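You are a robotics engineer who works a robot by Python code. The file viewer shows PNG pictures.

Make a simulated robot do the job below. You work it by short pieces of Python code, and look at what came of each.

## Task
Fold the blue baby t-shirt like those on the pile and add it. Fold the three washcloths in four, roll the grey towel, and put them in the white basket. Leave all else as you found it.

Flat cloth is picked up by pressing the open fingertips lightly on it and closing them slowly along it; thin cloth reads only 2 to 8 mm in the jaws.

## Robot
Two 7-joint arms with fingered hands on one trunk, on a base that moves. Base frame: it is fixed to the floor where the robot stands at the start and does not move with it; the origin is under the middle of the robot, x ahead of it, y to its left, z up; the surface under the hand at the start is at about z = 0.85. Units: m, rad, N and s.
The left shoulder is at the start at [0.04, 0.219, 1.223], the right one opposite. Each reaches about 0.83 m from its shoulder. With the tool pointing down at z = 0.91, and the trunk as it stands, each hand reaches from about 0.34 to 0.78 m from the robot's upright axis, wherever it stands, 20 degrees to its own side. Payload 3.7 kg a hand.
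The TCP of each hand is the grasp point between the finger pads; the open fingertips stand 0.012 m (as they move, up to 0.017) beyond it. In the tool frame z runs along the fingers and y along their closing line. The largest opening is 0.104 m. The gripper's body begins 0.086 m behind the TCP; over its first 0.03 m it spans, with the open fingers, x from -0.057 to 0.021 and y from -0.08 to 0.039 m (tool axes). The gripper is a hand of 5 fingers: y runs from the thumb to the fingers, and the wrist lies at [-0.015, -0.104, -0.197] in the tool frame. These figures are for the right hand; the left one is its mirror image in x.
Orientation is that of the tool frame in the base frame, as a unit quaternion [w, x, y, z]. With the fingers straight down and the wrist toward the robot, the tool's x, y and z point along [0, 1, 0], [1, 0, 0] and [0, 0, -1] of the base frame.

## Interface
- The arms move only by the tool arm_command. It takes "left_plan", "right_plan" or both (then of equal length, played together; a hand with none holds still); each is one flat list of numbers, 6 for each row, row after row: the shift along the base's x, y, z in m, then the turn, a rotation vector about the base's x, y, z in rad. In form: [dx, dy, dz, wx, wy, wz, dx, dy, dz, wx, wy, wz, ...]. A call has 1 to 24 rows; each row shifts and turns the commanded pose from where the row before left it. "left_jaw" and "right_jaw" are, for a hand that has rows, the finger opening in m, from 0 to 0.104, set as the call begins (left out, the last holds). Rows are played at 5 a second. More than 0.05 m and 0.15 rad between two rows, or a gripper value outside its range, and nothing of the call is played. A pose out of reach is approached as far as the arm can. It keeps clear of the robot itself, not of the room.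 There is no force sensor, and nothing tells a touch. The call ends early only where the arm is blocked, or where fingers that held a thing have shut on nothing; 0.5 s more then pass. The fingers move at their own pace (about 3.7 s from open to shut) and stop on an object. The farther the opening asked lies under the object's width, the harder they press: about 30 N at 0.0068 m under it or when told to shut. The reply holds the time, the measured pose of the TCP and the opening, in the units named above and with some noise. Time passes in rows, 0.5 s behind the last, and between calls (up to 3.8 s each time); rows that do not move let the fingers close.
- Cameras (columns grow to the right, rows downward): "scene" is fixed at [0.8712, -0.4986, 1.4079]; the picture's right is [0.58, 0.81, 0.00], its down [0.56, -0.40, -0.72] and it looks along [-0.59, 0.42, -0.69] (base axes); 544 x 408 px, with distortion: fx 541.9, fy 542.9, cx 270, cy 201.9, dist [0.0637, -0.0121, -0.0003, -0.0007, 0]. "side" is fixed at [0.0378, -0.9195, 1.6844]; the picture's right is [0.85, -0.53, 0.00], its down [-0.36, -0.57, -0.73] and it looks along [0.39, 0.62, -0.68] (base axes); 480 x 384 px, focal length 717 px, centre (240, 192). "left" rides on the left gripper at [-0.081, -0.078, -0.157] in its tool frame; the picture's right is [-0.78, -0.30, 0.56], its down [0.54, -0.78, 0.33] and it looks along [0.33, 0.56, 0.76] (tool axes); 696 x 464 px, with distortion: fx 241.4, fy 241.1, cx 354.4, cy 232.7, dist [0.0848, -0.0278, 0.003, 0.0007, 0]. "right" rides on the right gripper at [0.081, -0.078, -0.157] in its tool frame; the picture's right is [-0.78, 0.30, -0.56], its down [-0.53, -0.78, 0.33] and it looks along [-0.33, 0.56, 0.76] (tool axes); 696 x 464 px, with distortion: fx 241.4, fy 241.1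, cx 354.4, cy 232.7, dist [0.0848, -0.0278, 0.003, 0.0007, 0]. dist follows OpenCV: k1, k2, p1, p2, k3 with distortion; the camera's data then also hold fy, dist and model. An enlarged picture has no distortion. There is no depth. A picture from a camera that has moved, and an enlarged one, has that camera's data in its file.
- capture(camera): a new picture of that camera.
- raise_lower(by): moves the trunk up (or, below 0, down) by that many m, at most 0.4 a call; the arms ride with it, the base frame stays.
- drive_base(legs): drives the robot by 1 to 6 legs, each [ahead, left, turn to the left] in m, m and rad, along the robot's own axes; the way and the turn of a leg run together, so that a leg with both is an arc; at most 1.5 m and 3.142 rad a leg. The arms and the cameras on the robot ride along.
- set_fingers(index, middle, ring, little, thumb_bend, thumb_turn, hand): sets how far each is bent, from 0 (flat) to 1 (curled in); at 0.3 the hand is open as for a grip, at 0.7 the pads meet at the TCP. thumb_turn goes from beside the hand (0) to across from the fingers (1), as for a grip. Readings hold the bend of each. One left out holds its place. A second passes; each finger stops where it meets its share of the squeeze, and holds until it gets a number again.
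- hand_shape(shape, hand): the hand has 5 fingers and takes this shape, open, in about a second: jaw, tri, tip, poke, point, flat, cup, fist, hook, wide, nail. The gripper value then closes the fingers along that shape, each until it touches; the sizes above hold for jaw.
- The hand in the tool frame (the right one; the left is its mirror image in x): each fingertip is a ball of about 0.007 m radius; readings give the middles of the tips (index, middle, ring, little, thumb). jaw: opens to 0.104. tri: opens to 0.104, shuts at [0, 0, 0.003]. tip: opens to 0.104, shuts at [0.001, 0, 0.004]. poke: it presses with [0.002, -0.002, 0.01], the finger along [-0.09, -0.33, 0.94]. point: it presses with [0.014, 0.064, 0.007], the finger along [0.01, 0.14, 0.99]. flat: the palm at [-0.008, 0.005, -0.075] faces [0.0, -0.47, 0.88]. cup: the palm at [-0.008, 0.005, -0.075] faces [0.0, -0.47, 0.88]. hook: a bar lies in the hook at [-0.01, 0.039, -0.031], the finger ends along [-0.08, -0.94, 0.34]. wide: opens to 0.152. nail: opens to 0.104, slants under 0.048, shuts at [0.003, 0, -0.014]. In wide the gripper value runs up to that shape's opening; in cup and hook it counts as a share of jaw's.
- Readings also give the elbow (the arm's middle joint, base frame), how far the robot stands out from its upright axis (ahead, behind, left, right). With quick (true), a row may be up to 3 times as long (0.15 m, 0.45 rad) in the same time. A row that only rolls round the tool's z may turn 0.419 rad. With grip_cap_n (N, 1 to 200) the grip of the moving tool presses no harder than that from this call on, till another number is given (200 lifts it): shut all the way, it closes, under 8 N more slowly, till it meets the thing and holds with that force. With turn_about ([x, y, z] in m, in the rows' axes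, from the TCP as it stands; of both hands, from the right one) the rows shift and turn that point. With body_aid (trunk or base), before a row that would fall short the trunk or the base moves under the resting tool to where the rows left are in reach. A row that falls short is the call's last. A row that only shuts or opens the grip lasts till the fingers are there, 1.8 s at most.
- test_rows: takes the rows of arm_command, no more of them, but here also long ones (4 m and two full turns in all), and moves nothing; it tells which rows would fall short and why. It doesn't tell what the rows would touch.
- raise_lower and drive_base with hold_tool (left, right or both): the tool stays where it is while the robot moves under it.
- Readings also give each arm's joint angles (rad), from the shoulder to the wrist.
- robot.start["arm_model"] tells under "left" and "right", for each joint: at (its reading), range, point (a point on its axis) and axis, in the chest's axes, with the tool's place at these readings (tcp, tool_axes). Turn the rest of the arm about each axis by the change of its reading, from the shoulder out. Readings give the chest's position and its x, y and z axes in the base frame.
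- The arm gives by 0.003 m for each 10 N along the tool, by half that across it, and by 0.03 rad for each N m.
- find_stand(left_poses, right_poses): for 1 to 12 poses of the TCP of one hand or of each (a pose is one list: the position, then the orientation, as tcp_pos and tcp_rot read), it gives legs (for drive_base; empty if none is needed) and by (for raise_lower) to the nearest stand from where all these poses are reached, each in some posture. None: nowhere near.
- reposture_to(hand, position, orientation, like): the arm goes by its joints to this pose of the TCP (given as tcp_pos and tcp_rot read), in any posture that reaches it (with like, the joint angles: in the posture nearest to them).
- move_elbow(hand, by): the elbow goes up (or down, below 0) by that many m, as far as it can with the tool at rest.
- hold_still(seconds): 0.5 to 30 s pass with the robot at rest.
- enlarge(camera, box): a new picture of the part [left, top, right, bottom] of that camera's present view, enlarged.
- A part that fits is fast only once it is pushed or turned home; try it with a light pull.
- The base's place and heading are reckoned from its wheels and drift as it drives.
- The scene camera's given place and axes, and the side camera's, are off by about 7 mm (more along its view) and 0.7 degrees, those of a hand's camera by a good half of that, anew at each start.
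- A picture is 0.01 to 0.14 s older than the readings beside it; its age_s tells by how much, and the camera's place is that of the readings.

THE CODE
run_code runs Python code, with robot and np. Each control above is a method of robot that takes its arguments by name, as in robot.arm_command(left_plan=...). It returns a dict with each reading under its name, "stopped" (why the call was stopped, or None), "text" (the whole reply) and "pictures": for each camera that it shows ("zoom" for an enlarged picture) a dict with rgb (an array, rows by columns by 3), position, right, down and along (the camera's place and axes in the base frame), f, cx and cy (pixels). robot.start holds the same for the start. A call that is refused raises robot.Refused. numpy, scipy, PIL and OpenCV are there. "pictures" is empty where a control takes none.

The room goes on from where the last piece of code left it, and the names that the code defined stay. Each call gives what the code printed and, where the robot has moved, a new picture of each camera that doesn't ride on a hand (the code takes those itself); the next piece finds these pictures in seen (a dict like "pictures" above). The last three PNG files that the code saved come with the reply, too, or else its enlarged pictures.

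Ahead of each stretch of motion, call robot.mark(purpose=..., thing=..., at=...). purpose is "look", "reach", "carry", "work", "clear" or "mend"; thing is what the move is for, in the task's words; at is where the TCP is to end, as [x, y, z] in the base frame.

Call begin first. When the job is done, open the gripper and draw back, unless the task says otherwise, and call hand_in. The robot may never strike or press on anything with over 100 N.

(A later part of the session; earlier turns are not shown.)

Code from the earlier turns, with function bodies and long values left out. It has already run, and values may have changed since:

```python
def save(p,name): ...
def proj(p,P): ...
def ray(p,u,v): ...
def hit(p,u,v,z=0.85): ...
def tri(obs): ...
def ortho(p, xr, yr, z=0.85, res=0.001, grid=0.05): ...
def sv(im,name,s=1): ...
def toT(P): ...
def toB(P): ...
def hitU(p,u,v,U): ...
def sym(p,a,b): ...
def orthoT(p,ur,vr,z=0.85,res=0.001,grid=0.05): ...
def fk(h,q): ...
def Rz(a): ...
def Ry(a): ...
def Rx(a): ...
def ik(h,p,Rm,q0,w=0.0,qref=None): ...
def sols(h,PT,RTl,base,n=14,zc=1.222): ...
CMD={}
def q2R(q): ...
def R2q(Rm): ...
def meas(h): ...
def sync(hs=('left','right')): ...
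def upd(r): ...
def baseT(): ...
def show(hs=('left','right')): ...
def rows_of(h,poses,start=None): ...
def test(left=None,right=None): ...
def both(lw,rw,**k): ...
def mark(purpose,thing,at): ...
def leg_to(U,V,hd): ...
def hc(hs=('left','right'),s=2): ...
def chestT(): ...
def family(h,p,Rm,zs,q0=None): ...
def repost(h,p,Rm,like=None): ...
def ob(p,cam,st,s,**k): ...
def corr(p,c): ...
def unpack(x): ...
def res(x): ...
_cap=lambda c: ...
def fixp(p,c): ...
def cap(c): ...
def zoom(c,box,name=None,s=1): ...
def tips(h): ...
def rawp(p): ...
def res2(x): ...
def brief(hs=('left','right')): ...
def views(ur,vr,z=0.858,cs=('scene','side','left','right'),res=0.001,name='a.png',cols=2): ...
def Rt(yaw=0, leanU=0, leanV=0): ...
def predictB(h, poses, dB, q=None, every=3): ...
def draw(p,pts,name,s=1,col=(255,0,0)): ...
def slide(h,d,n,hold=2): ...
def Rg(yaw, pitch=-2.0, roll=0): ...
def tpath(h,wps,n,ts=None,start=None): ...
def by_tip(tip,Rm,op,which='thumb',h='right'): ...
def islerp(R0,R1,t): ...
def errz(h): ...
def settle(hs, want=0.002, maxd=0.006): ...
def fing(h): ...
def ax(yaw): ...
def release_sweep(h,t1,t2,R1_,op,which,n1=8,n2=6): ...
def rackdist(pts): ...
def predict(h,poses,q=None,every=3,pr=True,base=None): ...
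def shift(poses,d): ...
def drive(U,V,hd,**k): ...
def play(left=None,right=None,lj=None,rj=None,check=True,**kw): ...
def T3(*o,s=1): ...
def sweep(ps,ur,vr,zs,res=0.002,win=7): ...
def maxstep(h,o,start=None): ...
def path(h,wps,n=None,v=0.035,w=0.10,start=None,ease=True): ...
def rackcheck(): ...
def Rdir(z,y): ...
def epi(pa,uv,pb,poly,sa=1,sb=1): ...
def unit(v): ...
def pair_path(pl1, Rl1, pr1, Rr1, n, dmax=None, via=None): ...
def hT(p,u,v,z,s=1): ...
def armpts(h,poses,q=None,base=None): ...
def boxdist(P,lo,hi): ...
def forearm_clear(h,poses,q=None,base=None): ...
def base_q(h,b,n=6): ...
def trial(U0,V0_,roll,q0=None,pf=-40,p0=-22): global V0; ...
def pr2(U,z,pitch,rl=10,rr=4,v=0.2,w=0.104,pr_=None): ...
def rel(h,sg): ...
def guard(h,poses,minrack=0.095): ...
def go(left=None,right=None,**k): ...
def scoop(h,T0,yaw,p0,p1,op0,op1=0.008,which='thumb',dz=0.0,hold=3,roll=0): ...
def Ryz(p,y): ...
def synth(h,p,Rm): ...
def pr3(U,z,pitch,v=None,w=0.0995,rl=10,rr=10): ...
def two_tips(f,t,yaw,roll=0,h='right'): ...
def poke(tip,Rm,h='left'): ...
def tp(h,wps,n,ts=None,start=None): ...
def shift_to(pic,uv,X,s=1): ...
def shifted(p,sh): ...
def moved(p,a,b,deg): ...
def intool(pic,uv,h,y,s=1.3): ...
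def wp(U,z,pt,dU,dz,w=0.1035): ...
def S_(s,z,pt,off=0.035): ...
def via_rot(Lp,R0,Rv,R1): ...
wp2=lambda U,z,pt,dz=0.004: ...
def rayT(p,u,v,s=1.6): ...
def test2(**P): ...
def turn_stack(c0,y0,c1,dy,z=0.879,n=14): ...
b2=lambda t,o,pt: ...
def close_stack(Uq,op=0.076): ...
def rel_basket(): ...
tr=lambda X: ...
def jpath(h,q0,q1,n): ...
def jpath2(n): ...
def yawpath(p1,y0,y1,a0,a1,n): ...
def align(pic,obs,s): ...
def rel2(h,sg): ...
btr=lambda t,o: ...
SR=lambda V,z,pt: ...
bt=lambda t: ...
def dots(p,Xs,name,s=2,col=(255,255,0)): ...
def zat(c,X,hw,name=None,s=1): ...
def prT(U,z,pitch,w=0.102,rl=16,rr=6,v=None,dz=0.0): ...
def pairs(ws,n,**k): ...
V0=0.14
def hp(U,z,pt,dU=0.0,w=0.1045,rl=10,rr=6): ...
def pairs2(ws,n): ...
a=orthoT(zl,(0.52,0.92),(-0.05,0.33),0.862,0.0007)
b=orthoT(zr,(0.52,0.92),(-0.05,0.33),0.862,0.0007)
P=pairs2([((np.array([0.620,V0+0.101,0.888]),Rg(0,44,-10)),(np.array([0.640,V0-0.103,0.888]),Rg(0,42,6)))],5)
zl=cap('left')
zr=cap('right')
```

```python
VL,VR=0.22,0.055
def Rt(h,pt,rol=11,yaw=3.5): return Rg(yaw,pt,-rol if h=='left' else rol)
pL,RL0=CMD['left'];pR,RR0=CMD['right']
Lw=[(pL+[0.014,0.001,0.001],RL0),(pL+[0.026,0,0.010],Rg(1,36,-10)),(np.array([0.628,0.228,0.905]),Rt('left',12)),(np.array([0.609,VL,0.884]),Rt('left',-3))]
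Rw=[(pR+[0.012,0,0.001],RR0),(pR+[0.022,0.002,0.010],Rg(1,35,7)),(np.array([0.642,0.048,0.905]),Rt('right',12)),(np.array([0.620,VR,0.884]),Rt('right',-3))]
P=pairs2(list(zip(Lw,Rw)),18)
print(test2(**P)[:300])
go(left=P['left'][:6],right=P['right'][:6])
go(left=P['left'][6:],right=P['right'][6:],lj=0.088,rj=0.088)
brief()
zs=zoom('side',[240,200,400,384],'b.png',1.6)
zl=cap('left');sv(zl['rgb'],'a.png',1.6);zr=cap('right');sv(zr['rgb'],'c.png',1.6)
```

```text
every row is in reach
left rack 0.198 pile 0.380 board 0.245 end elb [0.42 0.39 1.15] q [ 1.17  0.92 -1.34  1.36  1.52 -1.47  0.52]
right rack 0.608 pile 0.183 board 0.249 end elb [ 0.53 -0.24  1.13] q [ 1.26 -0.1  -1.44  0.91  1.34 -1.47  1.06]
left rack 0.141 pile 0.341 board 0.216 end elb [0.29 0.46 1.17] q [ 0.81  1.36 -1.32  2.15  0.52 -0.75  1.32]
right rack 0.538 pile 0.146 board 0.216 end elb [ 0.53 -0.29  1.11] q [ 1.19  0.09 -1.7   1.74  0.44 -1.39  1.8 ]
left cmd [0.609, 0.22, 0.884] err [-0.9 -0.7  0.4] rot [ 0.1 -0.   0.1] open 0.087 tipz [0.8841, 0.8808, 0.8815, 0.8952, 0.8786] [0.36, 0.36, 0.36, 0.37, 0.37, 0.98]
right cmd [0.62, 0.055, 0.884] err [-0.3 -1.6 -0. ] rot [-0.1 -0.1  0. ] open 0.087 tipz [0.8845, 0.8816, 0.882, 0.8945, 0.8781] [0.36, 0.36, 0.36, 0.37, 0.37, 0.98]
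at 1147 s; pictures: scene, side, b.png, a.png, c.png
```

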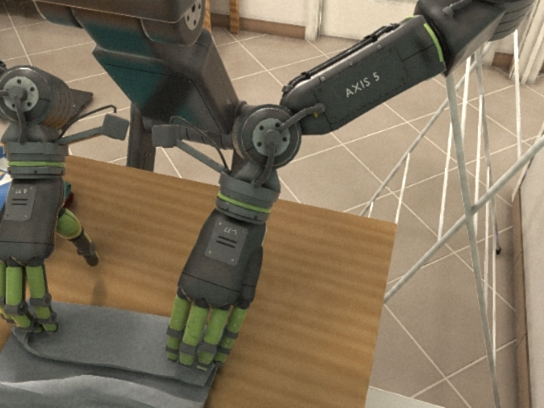

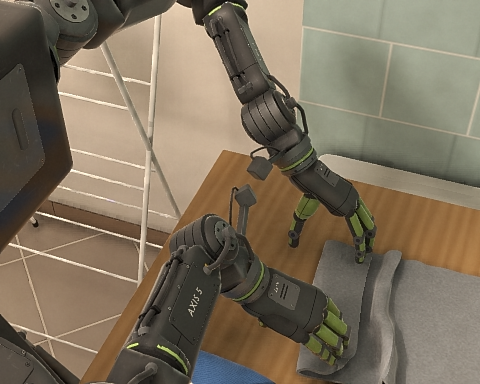

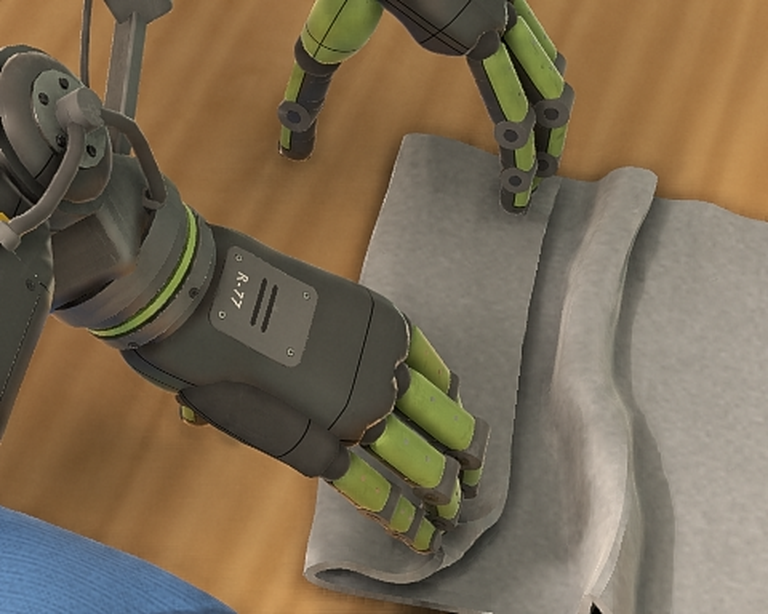

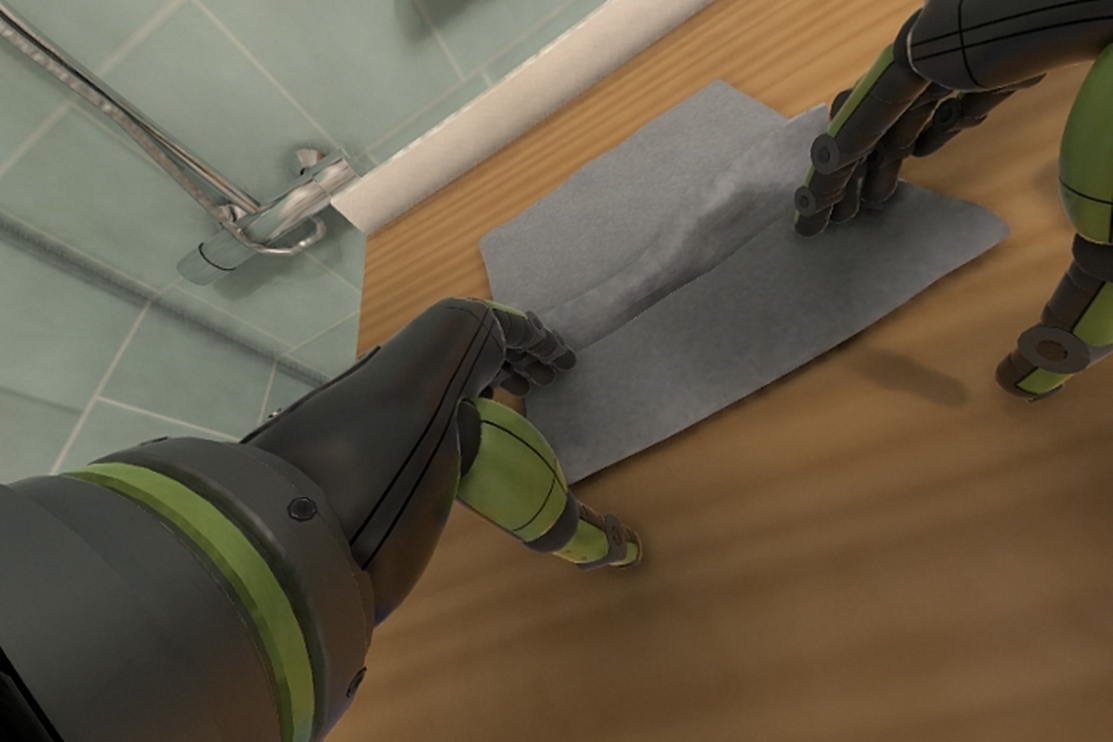

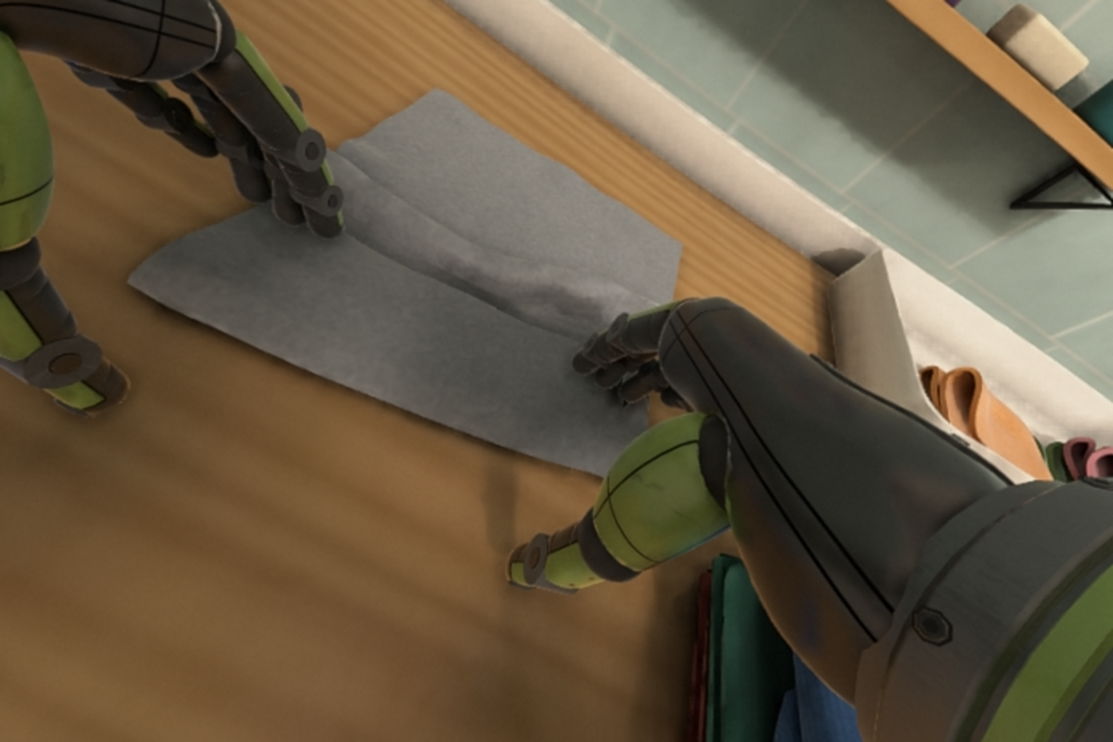

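```python
tl=tips('left');tr=tips('right');print(tl,tr)
a=orthoT(zl,(0.52,0.92),(-0.05,0.33),0.865,0.0007);b=orthoT(zr,(0.52,0.92),(-0.05,0.33),0.865,0.0007)
sv(np.hstack([a,b]),'a.png')
zs=zoom('side',[280,310,420,384],'b.png',1.6)
zc=zoom('scene',[0,280,260,408],'c.png',1.6)
sd=cap('side');sc=cap('scene')
print(hT(sd,297,369,0.862),hT(sd,326,241,0.862),hT(sc,55,303,0.862))
```

```text
[[0.659 0.216 0.884]
 [0.659 0.233 0.881]
 [0.659 0.25  0.882]
 [0.655 0.266 0.895]
 [0.557 0.216 0.879]] [[0.67  0.063 0.884]
 [0.673 0.047 0.882]
 [0.673 0.03  0.882]
 [0.674 0.012 0.895]
 [0.568 0.05  0.878]]
[0.626 0.    0.862] [0.597 0.243 0.862] [0.621 0.026 0.862]
at 1147 s; pictures: a.png, b.png, c.png
```

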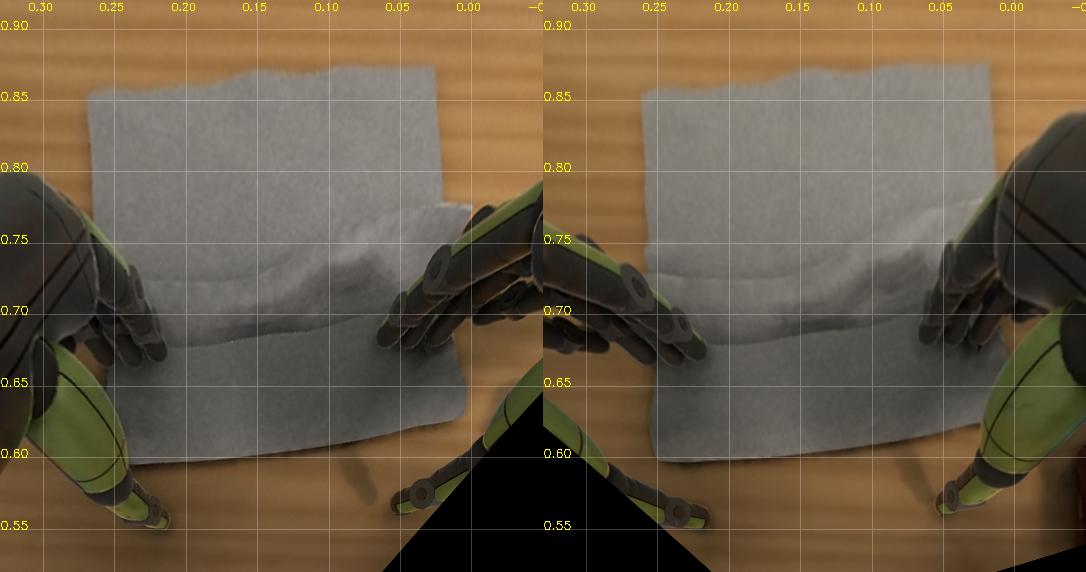

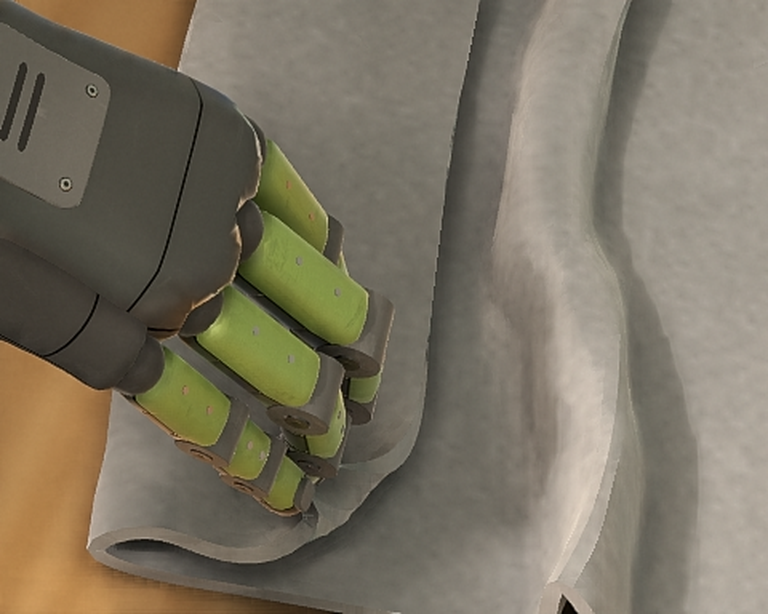

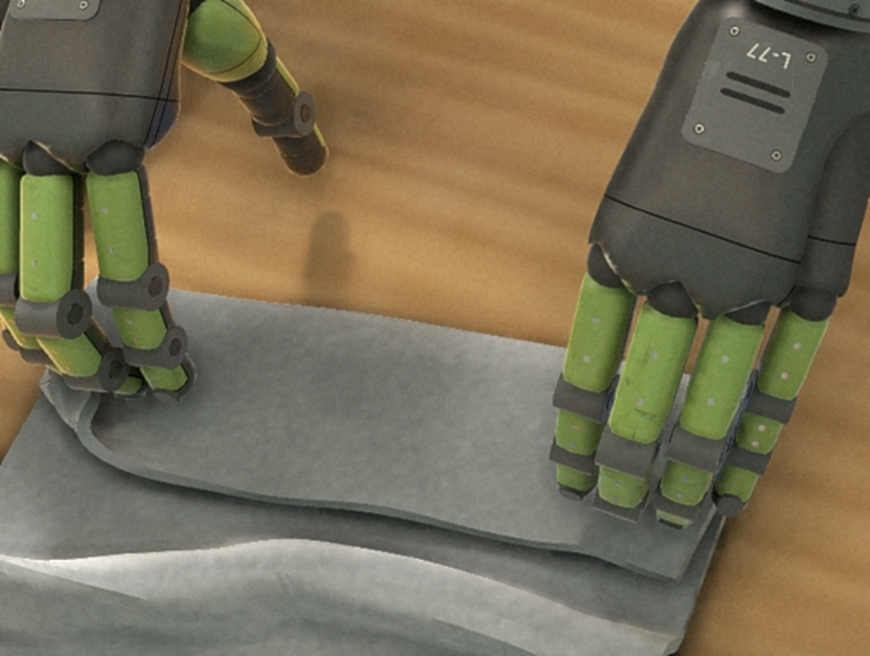

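```python
pL,RL0=CMD['left'];pR,RR0=CMD['right']
Lw=[(pL+[0,0,-0.009],RL0),(pL+[-0.017,0.001,-0.010],Rt('left',0)),(pL+[-0.034,0.002,-0.010],Rt('left',1))]
Rw=[(pR+[0,0,-0.009],RR0),(pR+[-0.024,0,-0.010],Rt('right',0)),(pR+[-0.047,-0.001,-0.010],Rt('right',1))]
P=pairs2(list(zip(Lw,Rw)),10)
print(test2(**P)[:300])
mark('mend','grey towel',[0.574,V0,0.874])
go(**P)
brief()
zs=zoom('side',[240,200,400,384],'b.png',1.6)
zl=cap('left');sv(zl['rgb'],'a.png',1.6);zc=zoom('scene',[0,230,280,408],'c.png',1.6)
```

```text
every row is in reach
left rack 0.132 pile 0.337 board 0.207 end elb [0.28 0.46 1.18] q [ 0.77  1.41 -1.33  2.2   0.55 -0.76  1.31]
right rack 0.516 pile 0.138 board 0.207 end elb [ 0.53 -0.29  1.11] q [ 1.19  0.08 -1.76  1.82  0.49 -1.44  1.9 ]
left cmd [0.575, 0.222, 0.874] err [-0.1 -0.4  0.9] rot [-0.  -0.4  0.1] open 0.0861 tipz [0.8714, 0.8686, 0.8687, 0.8825, 0.8724] [0.36, 0.36, 0.36, 0.37, 0.37, 0.98]
right cmd [0.573, 0.054, 0.874] err [ 0.2 -2.   1. ] rot [-0.4 -0.5  0.1] open 0.0876 tipz [0.8722, 0.8689, 0.8677, 0.8824, 0.8724] [0.36, 0.36, 0.36, 0.37, 0.37, 0.98]
at 1149 s; pictures: scene, side, b.png, a.png, c.png
```

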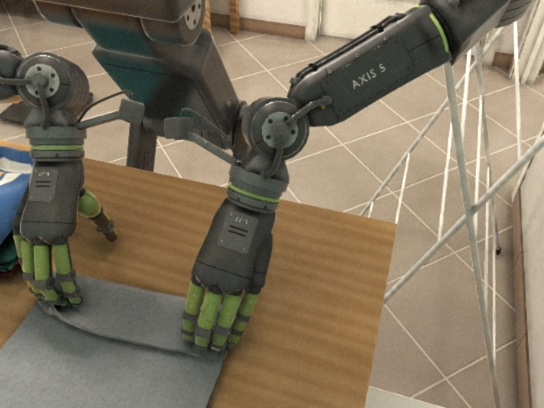

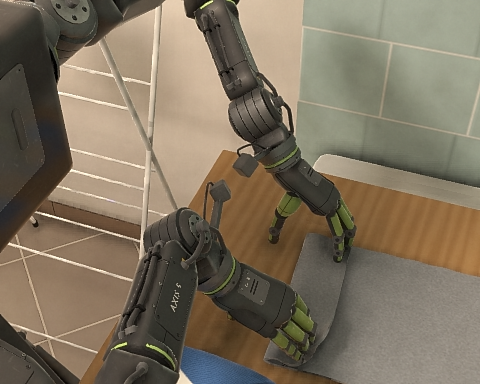

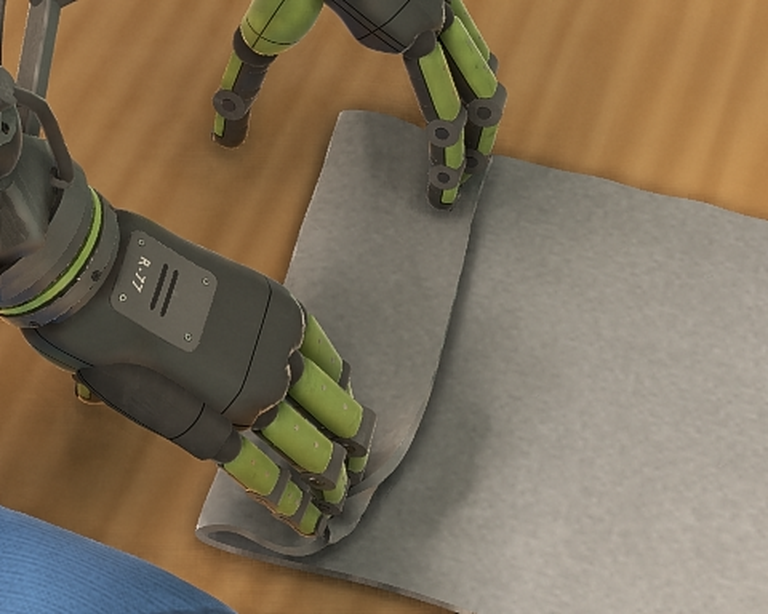

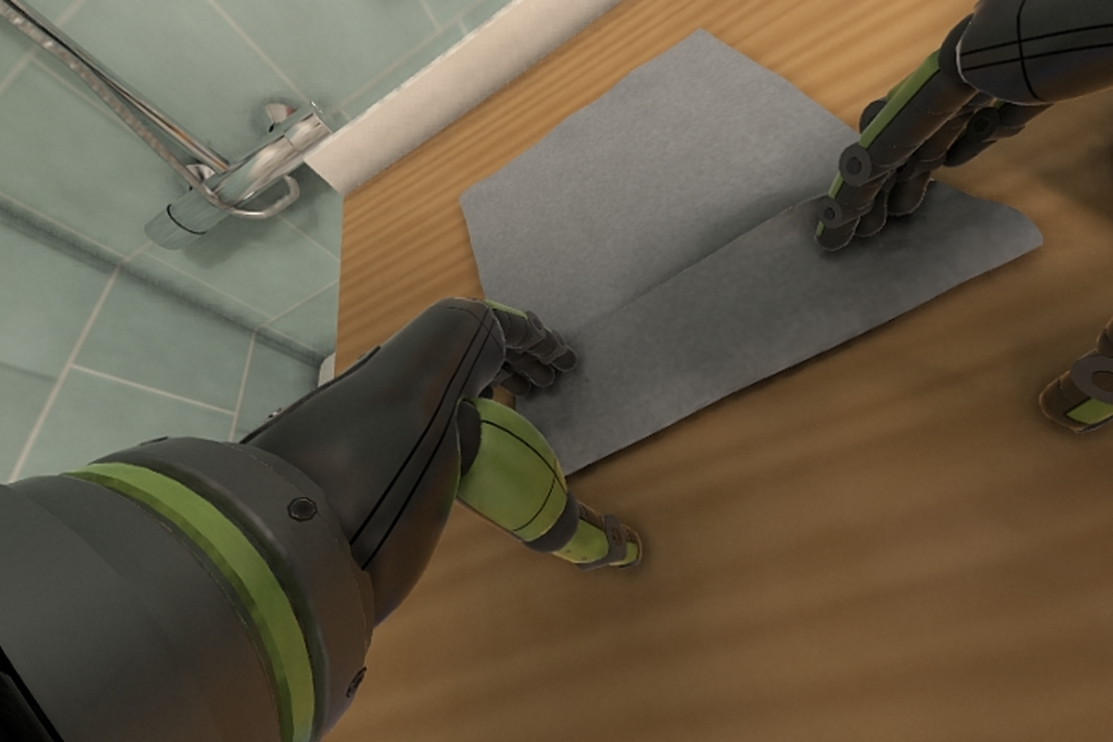

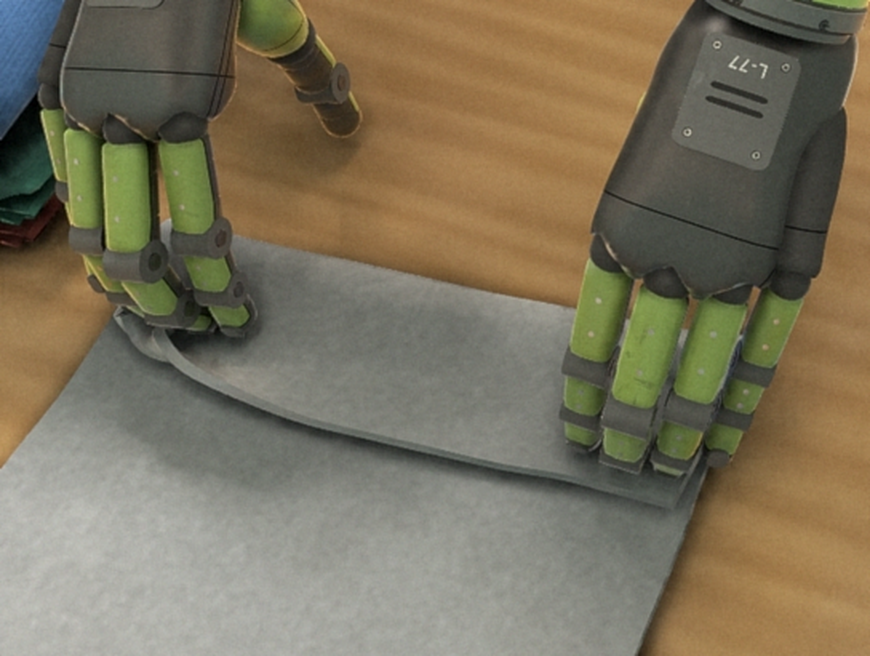

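```python
zs=zoom('side',[270,320,335,380],'b.png',1.6)
zc=zoom('scene',[15,270,100,335],'c.png',1.6)
zl=zoom('left',[490,90,610,170],'a.png',1.6)
```

```text
at 1149 s; pictures: b.png, c.png, a.png
```

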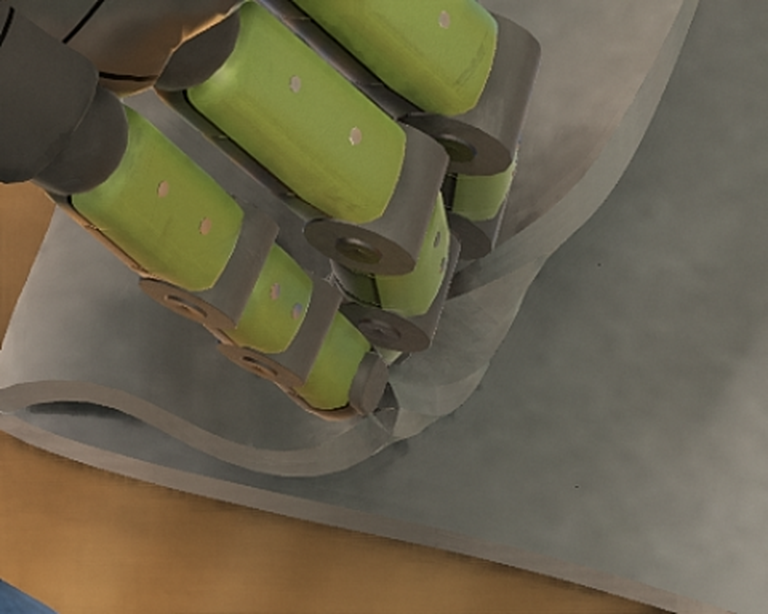

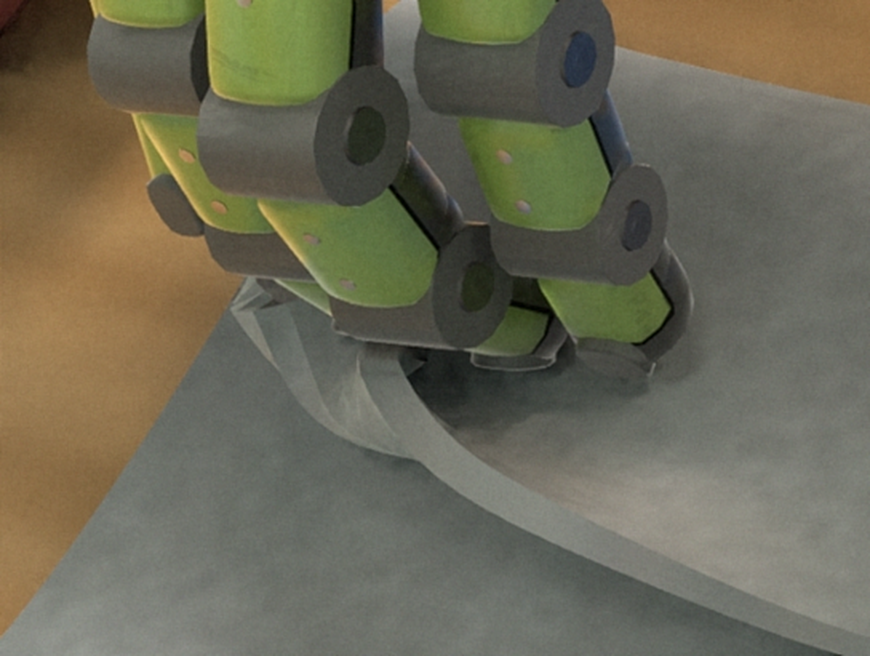

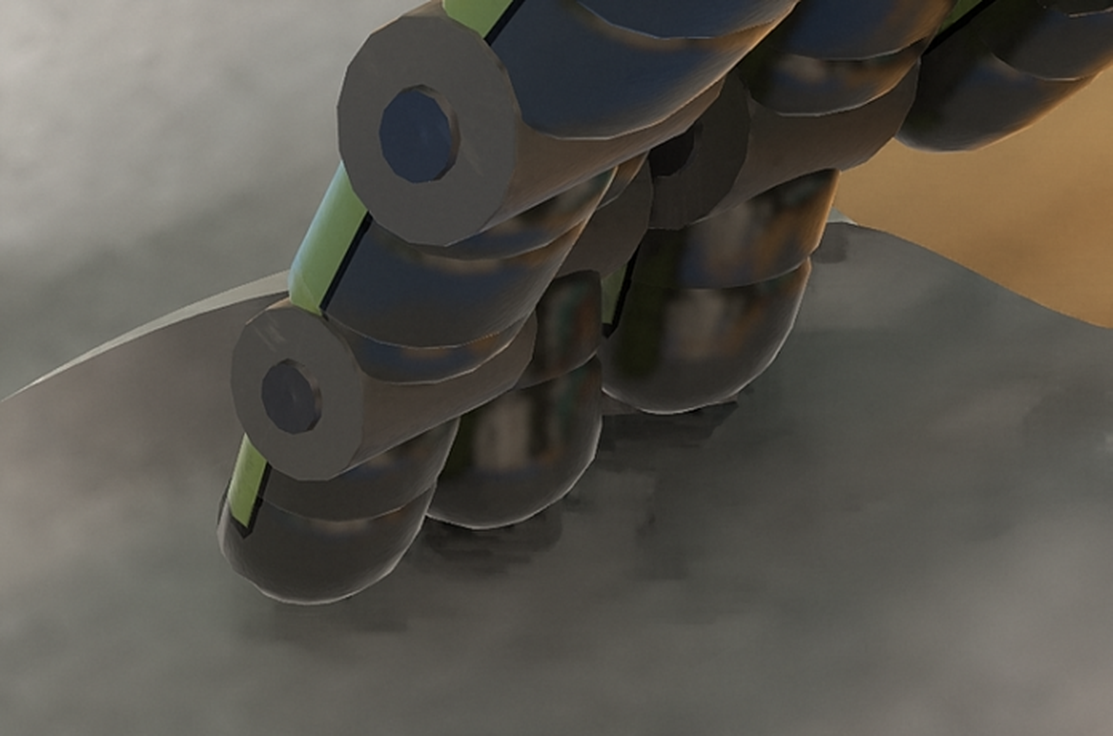

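```python
pL,RL0=CMD['left'];pR,RR0=CMD['right']
Lw=[(pL+[0.001,0,0.022],RL0),(np.array([0.596,VL,0.904]),Rt('left',-1)),(np.array([0.608,VL,0.892]),Rt('left',-3))]
Rw=[(pR+[0.001,0,0.022],RR0),(np.array([0.604,VR+0.001,0.904]),Rt('right',-1)),(np.array([0.620,VR+0.002,0.892]),Rt('right',-3))]
P=pairs2(list(zip(Lw,Rw)),9)
mark('reach','grey towel',[0.614,V0,0.872])
go(lj=0.098,rj=0.098,**P)
brief()
zs=zoom('side',[240,200,400,384],'b.png',1.6)
zl=cap('left');zr=cap('right');zc=zoom('scene',[0,230,280,408],'c.png',1.6)
a=orthoT(zl,(0.52,0.92),(-0.05,0.33),0.865,0.0007);b=orthoT(zr,(0.52,0.92),(-0.05,0.33),0.865,0.0007)
sv(np.hstack([a,b]),'a.png')
```

```text
left rack 0.129 pile 0.344 board 0.220 end elb [0.29 0.46 1.17] q [ 0.8   1.37 -1.28  2.16  0.55 -0.77  1.29]
right rack 0.511 pile 0.150 board 0.220 end elb [ 0.53 -0.29  1.12] q [ 1.24  0.08 -1.73  1.74  0.48 -1.38  1.84]
left cmd [0.608, 0.22, 0.892] err [-1.4 -0.5  0.4] rot [ 0.2  0.  -0. ] open 0.096 tipz [0.8923, 0.8899, 0.8904, 0.905, 0.8878] [0.33, 0.32, 0.32, 0.33, 0.34, 0.98]
right cmd [0.62, 0.057, 0.892] err [ 0.3 -2.4  0.5] rot [-0.1 -0.1  0.1] open 0.0957 tipz [0.8929, 0.8889, 0.8895, 0.9051, 0.8874] [0.32, 0.32, 0.32, 0.32, 0.34, 0.98]
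at 1152 s; pictures: scene, side, b.png, c.png, a.png
```

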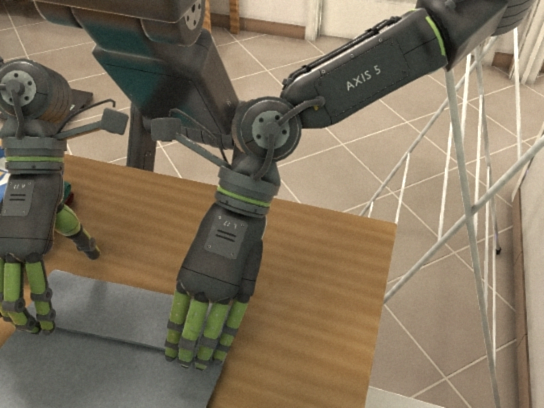

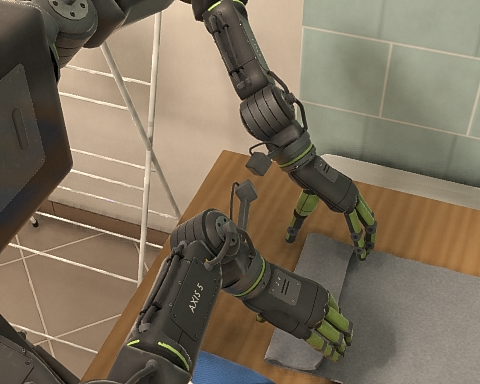

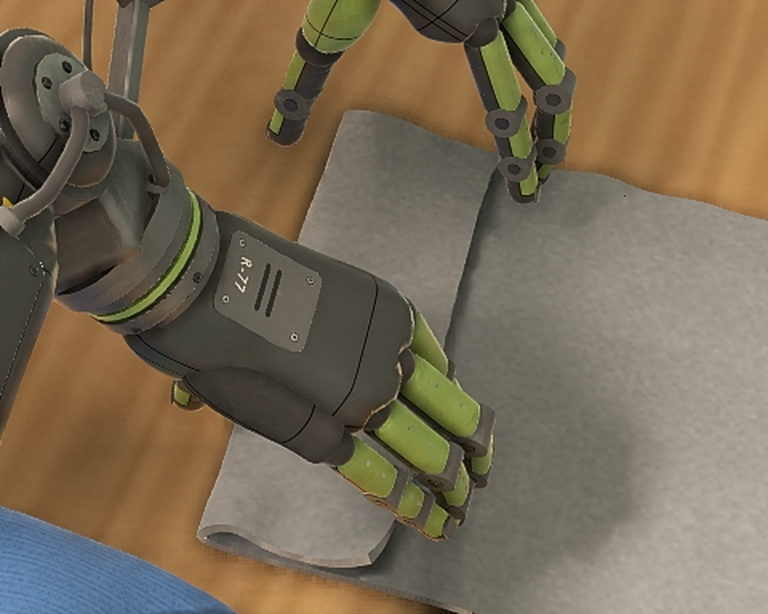

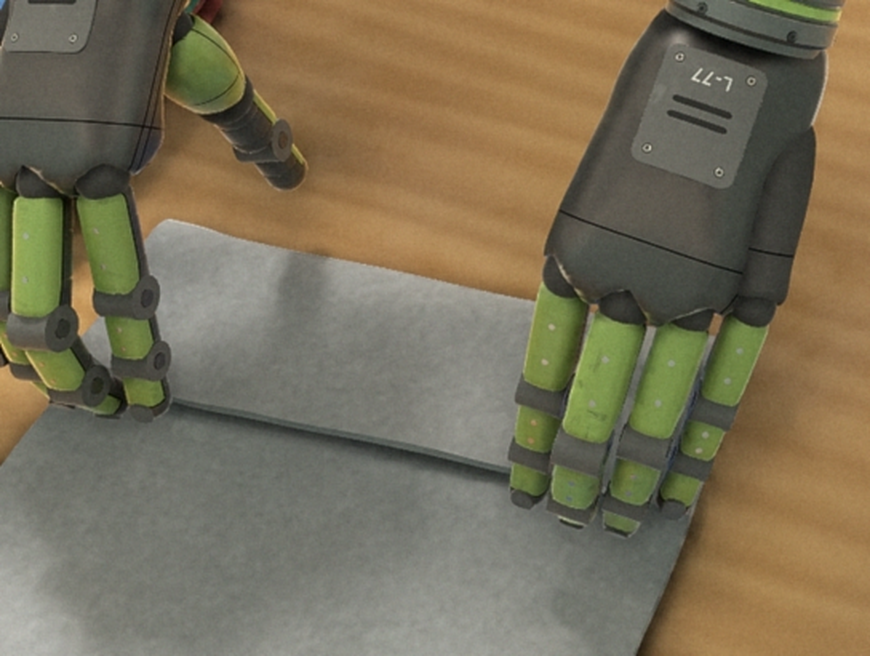

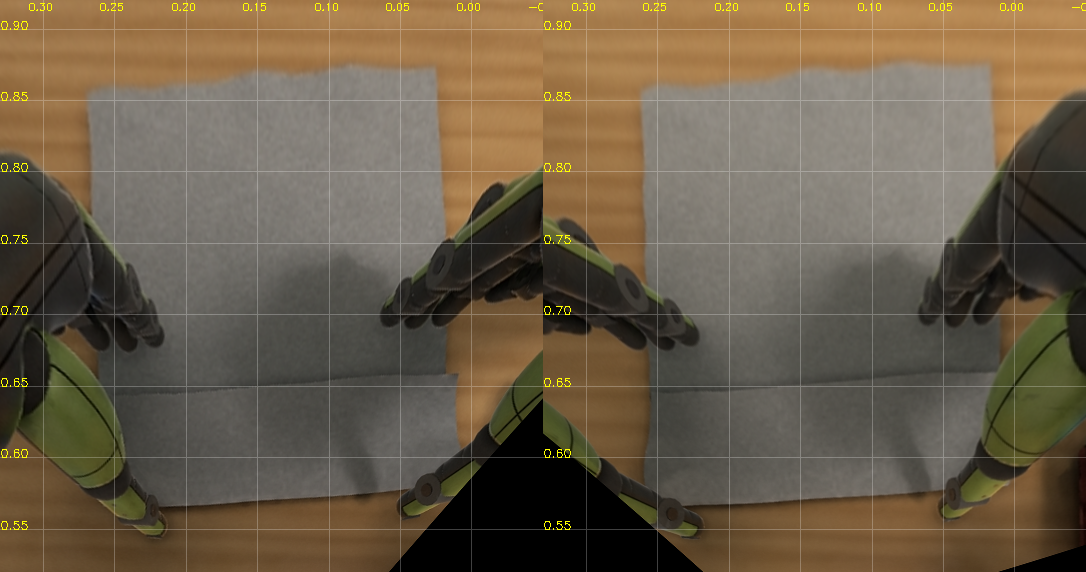

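```python
fw=Rz(3.5)@np.array([1,0,0])
pL=np.array([0.608,VL,0.8715]);pR=np.array([0.620,VR+0.002,0.8715]);RL0=Rt('left',-3);RR0=Rt('right',-3)
P=pairs2([((pL,RL0),(pR,RR0))],4)
go(**P)
mark('work','grey towel',[0.595,V0,0.872])
n=7
go(left=[(pL-fw*0.014*(i+1)/n,RL0) for i in range(n)],right=[(pR-fw*0.014*(i+1)/n,RR0) for i in range(n)],lj=0.06,rj=0.06)
brief()
zs=zoom('side',[240,200,400,384],'b.png',1.6)
zl=cap('left');zr=cap('right');zc=zoom('scene',[0,230,280,408],'c.png',1.6)
sv(zl['rgb'],'a.png',1.6)
```

```text
left rack 0.139 pile 0.336 board 0.204 end elb [0.3  0.46 1.17] q [ 0.81  1.34 -1.36  2.13  0.47 -0.73  1.35]
right rack 0.536 pile 0.135 board 0.203 end elb [ 0.53 -0.29  1.11] q [ 1.21  0.08 -1.77  1.7   0.45 -1.34  1.86]
left rack 0.137 pile 0.335 board 0.204 end elb [0.29 0.46 1.17] q [ 0.78  1.37 -1.36  2.17  0.43 -0.73  1.39]
right rack 0.531 pile 0.135 board 0.204 end elb [ 0.53 -0.29  1.11] q [ 1.2   0.08 -1.77  1.75  0.43 -1.38  1.88]
left cmd [0.594, 0.2191, 0.8715] err [-0.4 -1.2  0.3] rot [ 0.2  0.  -0. ] open 0.0285 tipz [0.8716, 0.8673, 0.8672, 0.8772, 0.8674] [0.61, 0.58, 0.62, 0.62, 0.6, 1.0]
right cmd [0.606, 0.0561, 0.8715] err [-0.  -2.5  0.7] rot [-0.1 -0.1  0.1] open 0.0216 tipz [0.8706, 0.8678, 0.8677, 0.8768, 0.8695] [0.63, 0.61, 0.65, 0.66, 0.62, 1.0]
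at 1155 s; pictures: scene, side, b.png, c.png, a.png
```

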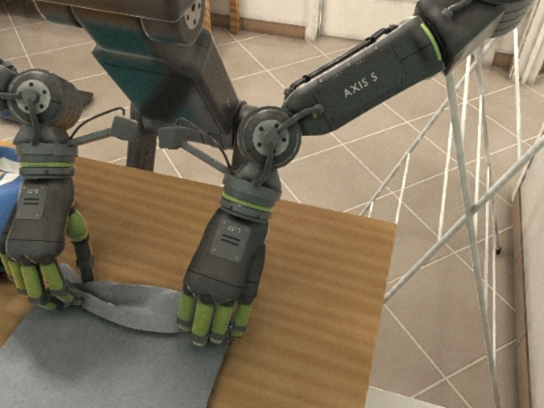

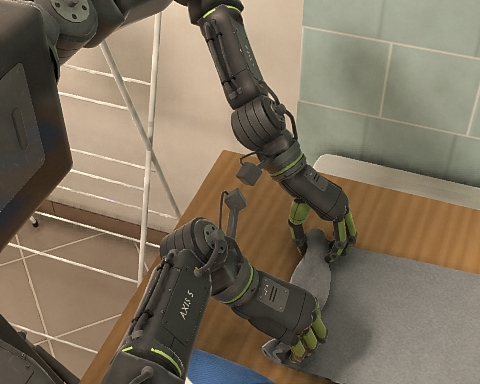

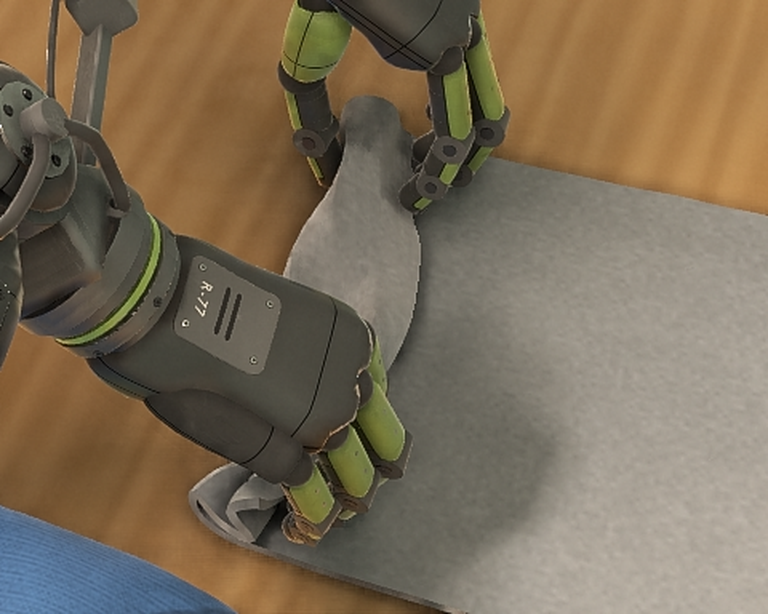

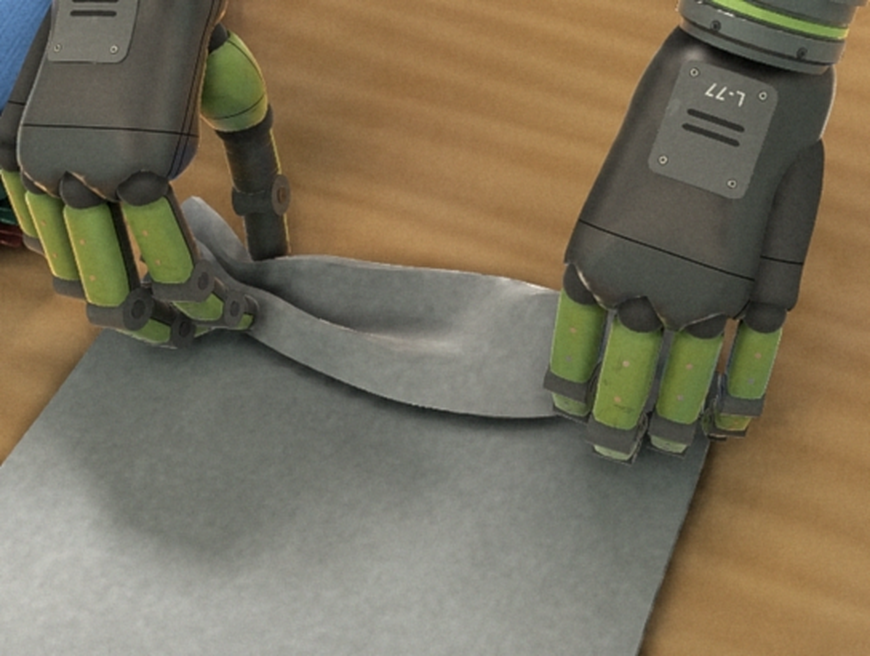

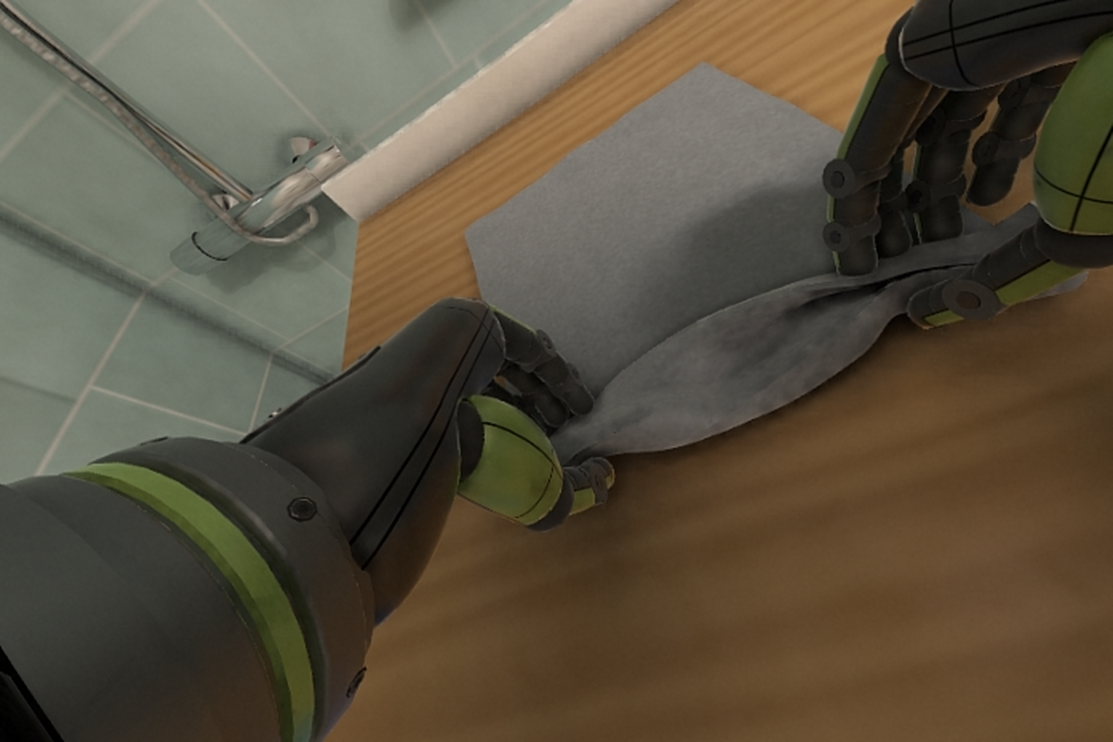

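```python
zs=zoom('side',[265,315,335,380],'b.png',1.6)
zr=cap('right');zr=zoom('right',[20,120,420,390],'c.png',1.6)
zl=zoom('left',[480,100,696,240],'a.png',1.6)
```

```text
at 1155 s; pictures: b.png, c.png, a.png
```

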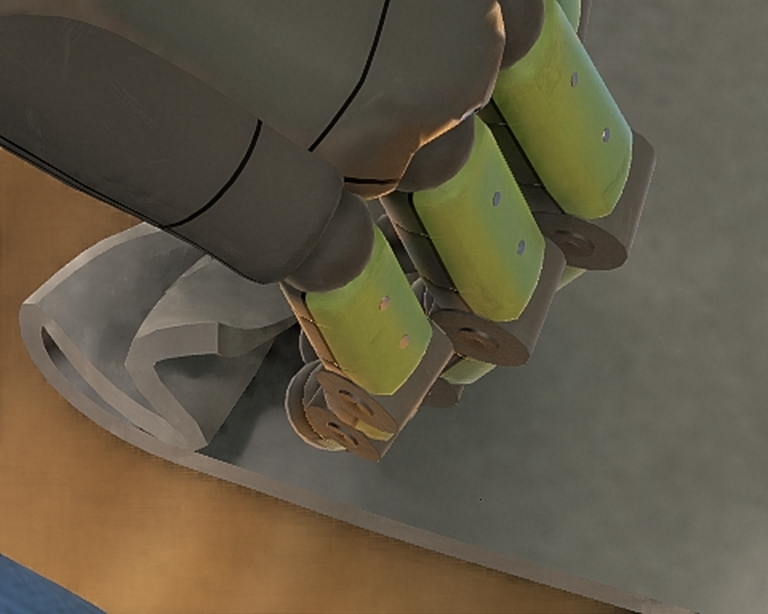

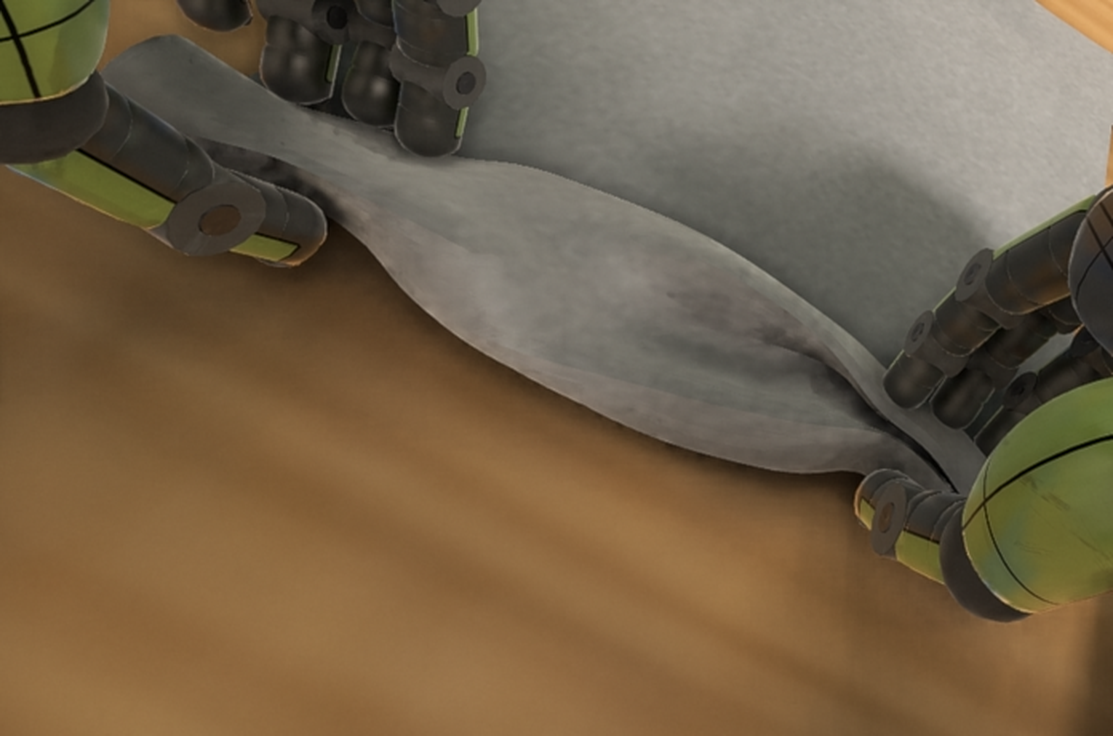

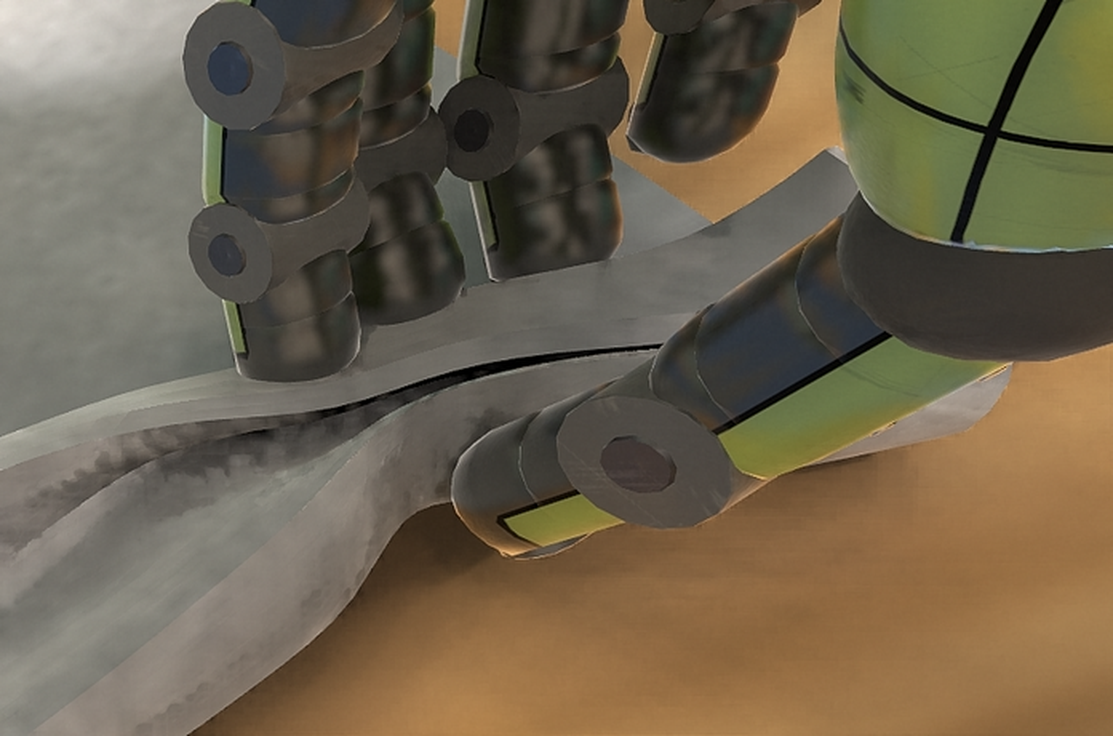

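```python
pL,RL0=CMD['left'];pR,RR0=CMD['right']
def both_d(dU,dV,z,pt,rol=11):
    return (np.r_[(pL+fw*dU)[:2]+[0,dV],z],Rt('left',pt,rol)),(np.r_[(pR+fw*dU)[:2]-[0,dV],z],Rt('right',pt,rol))
P=pairs2([both_d(0.003,0.003,0.884,14),both_d(0.012,0.005,0.893,36),both_d(0.024,0.005,0.897,56)],12)
print(test2(**P)[:300])
predict('left',P['left'],every=0);predict('right',P['right'],every=0)
```

```text
every row is in reach
left rack 0.139 worst err 0.0000 lowest elbow over board 1.14 end elb [0.439 0.373 1.141] q [ 1.17  0.83 -1.35  1.23  1.62 -1.64  0.57]
right rack 0.535 worst err 0.0000 lowest elbow over board 1.11 end elb [ 0.522 -0.193  1.132] q [ 1.24 -0.23 -1.36  0.59  1.49 -1.58  0.88]
at 1155 s; pictures: scene, side
```

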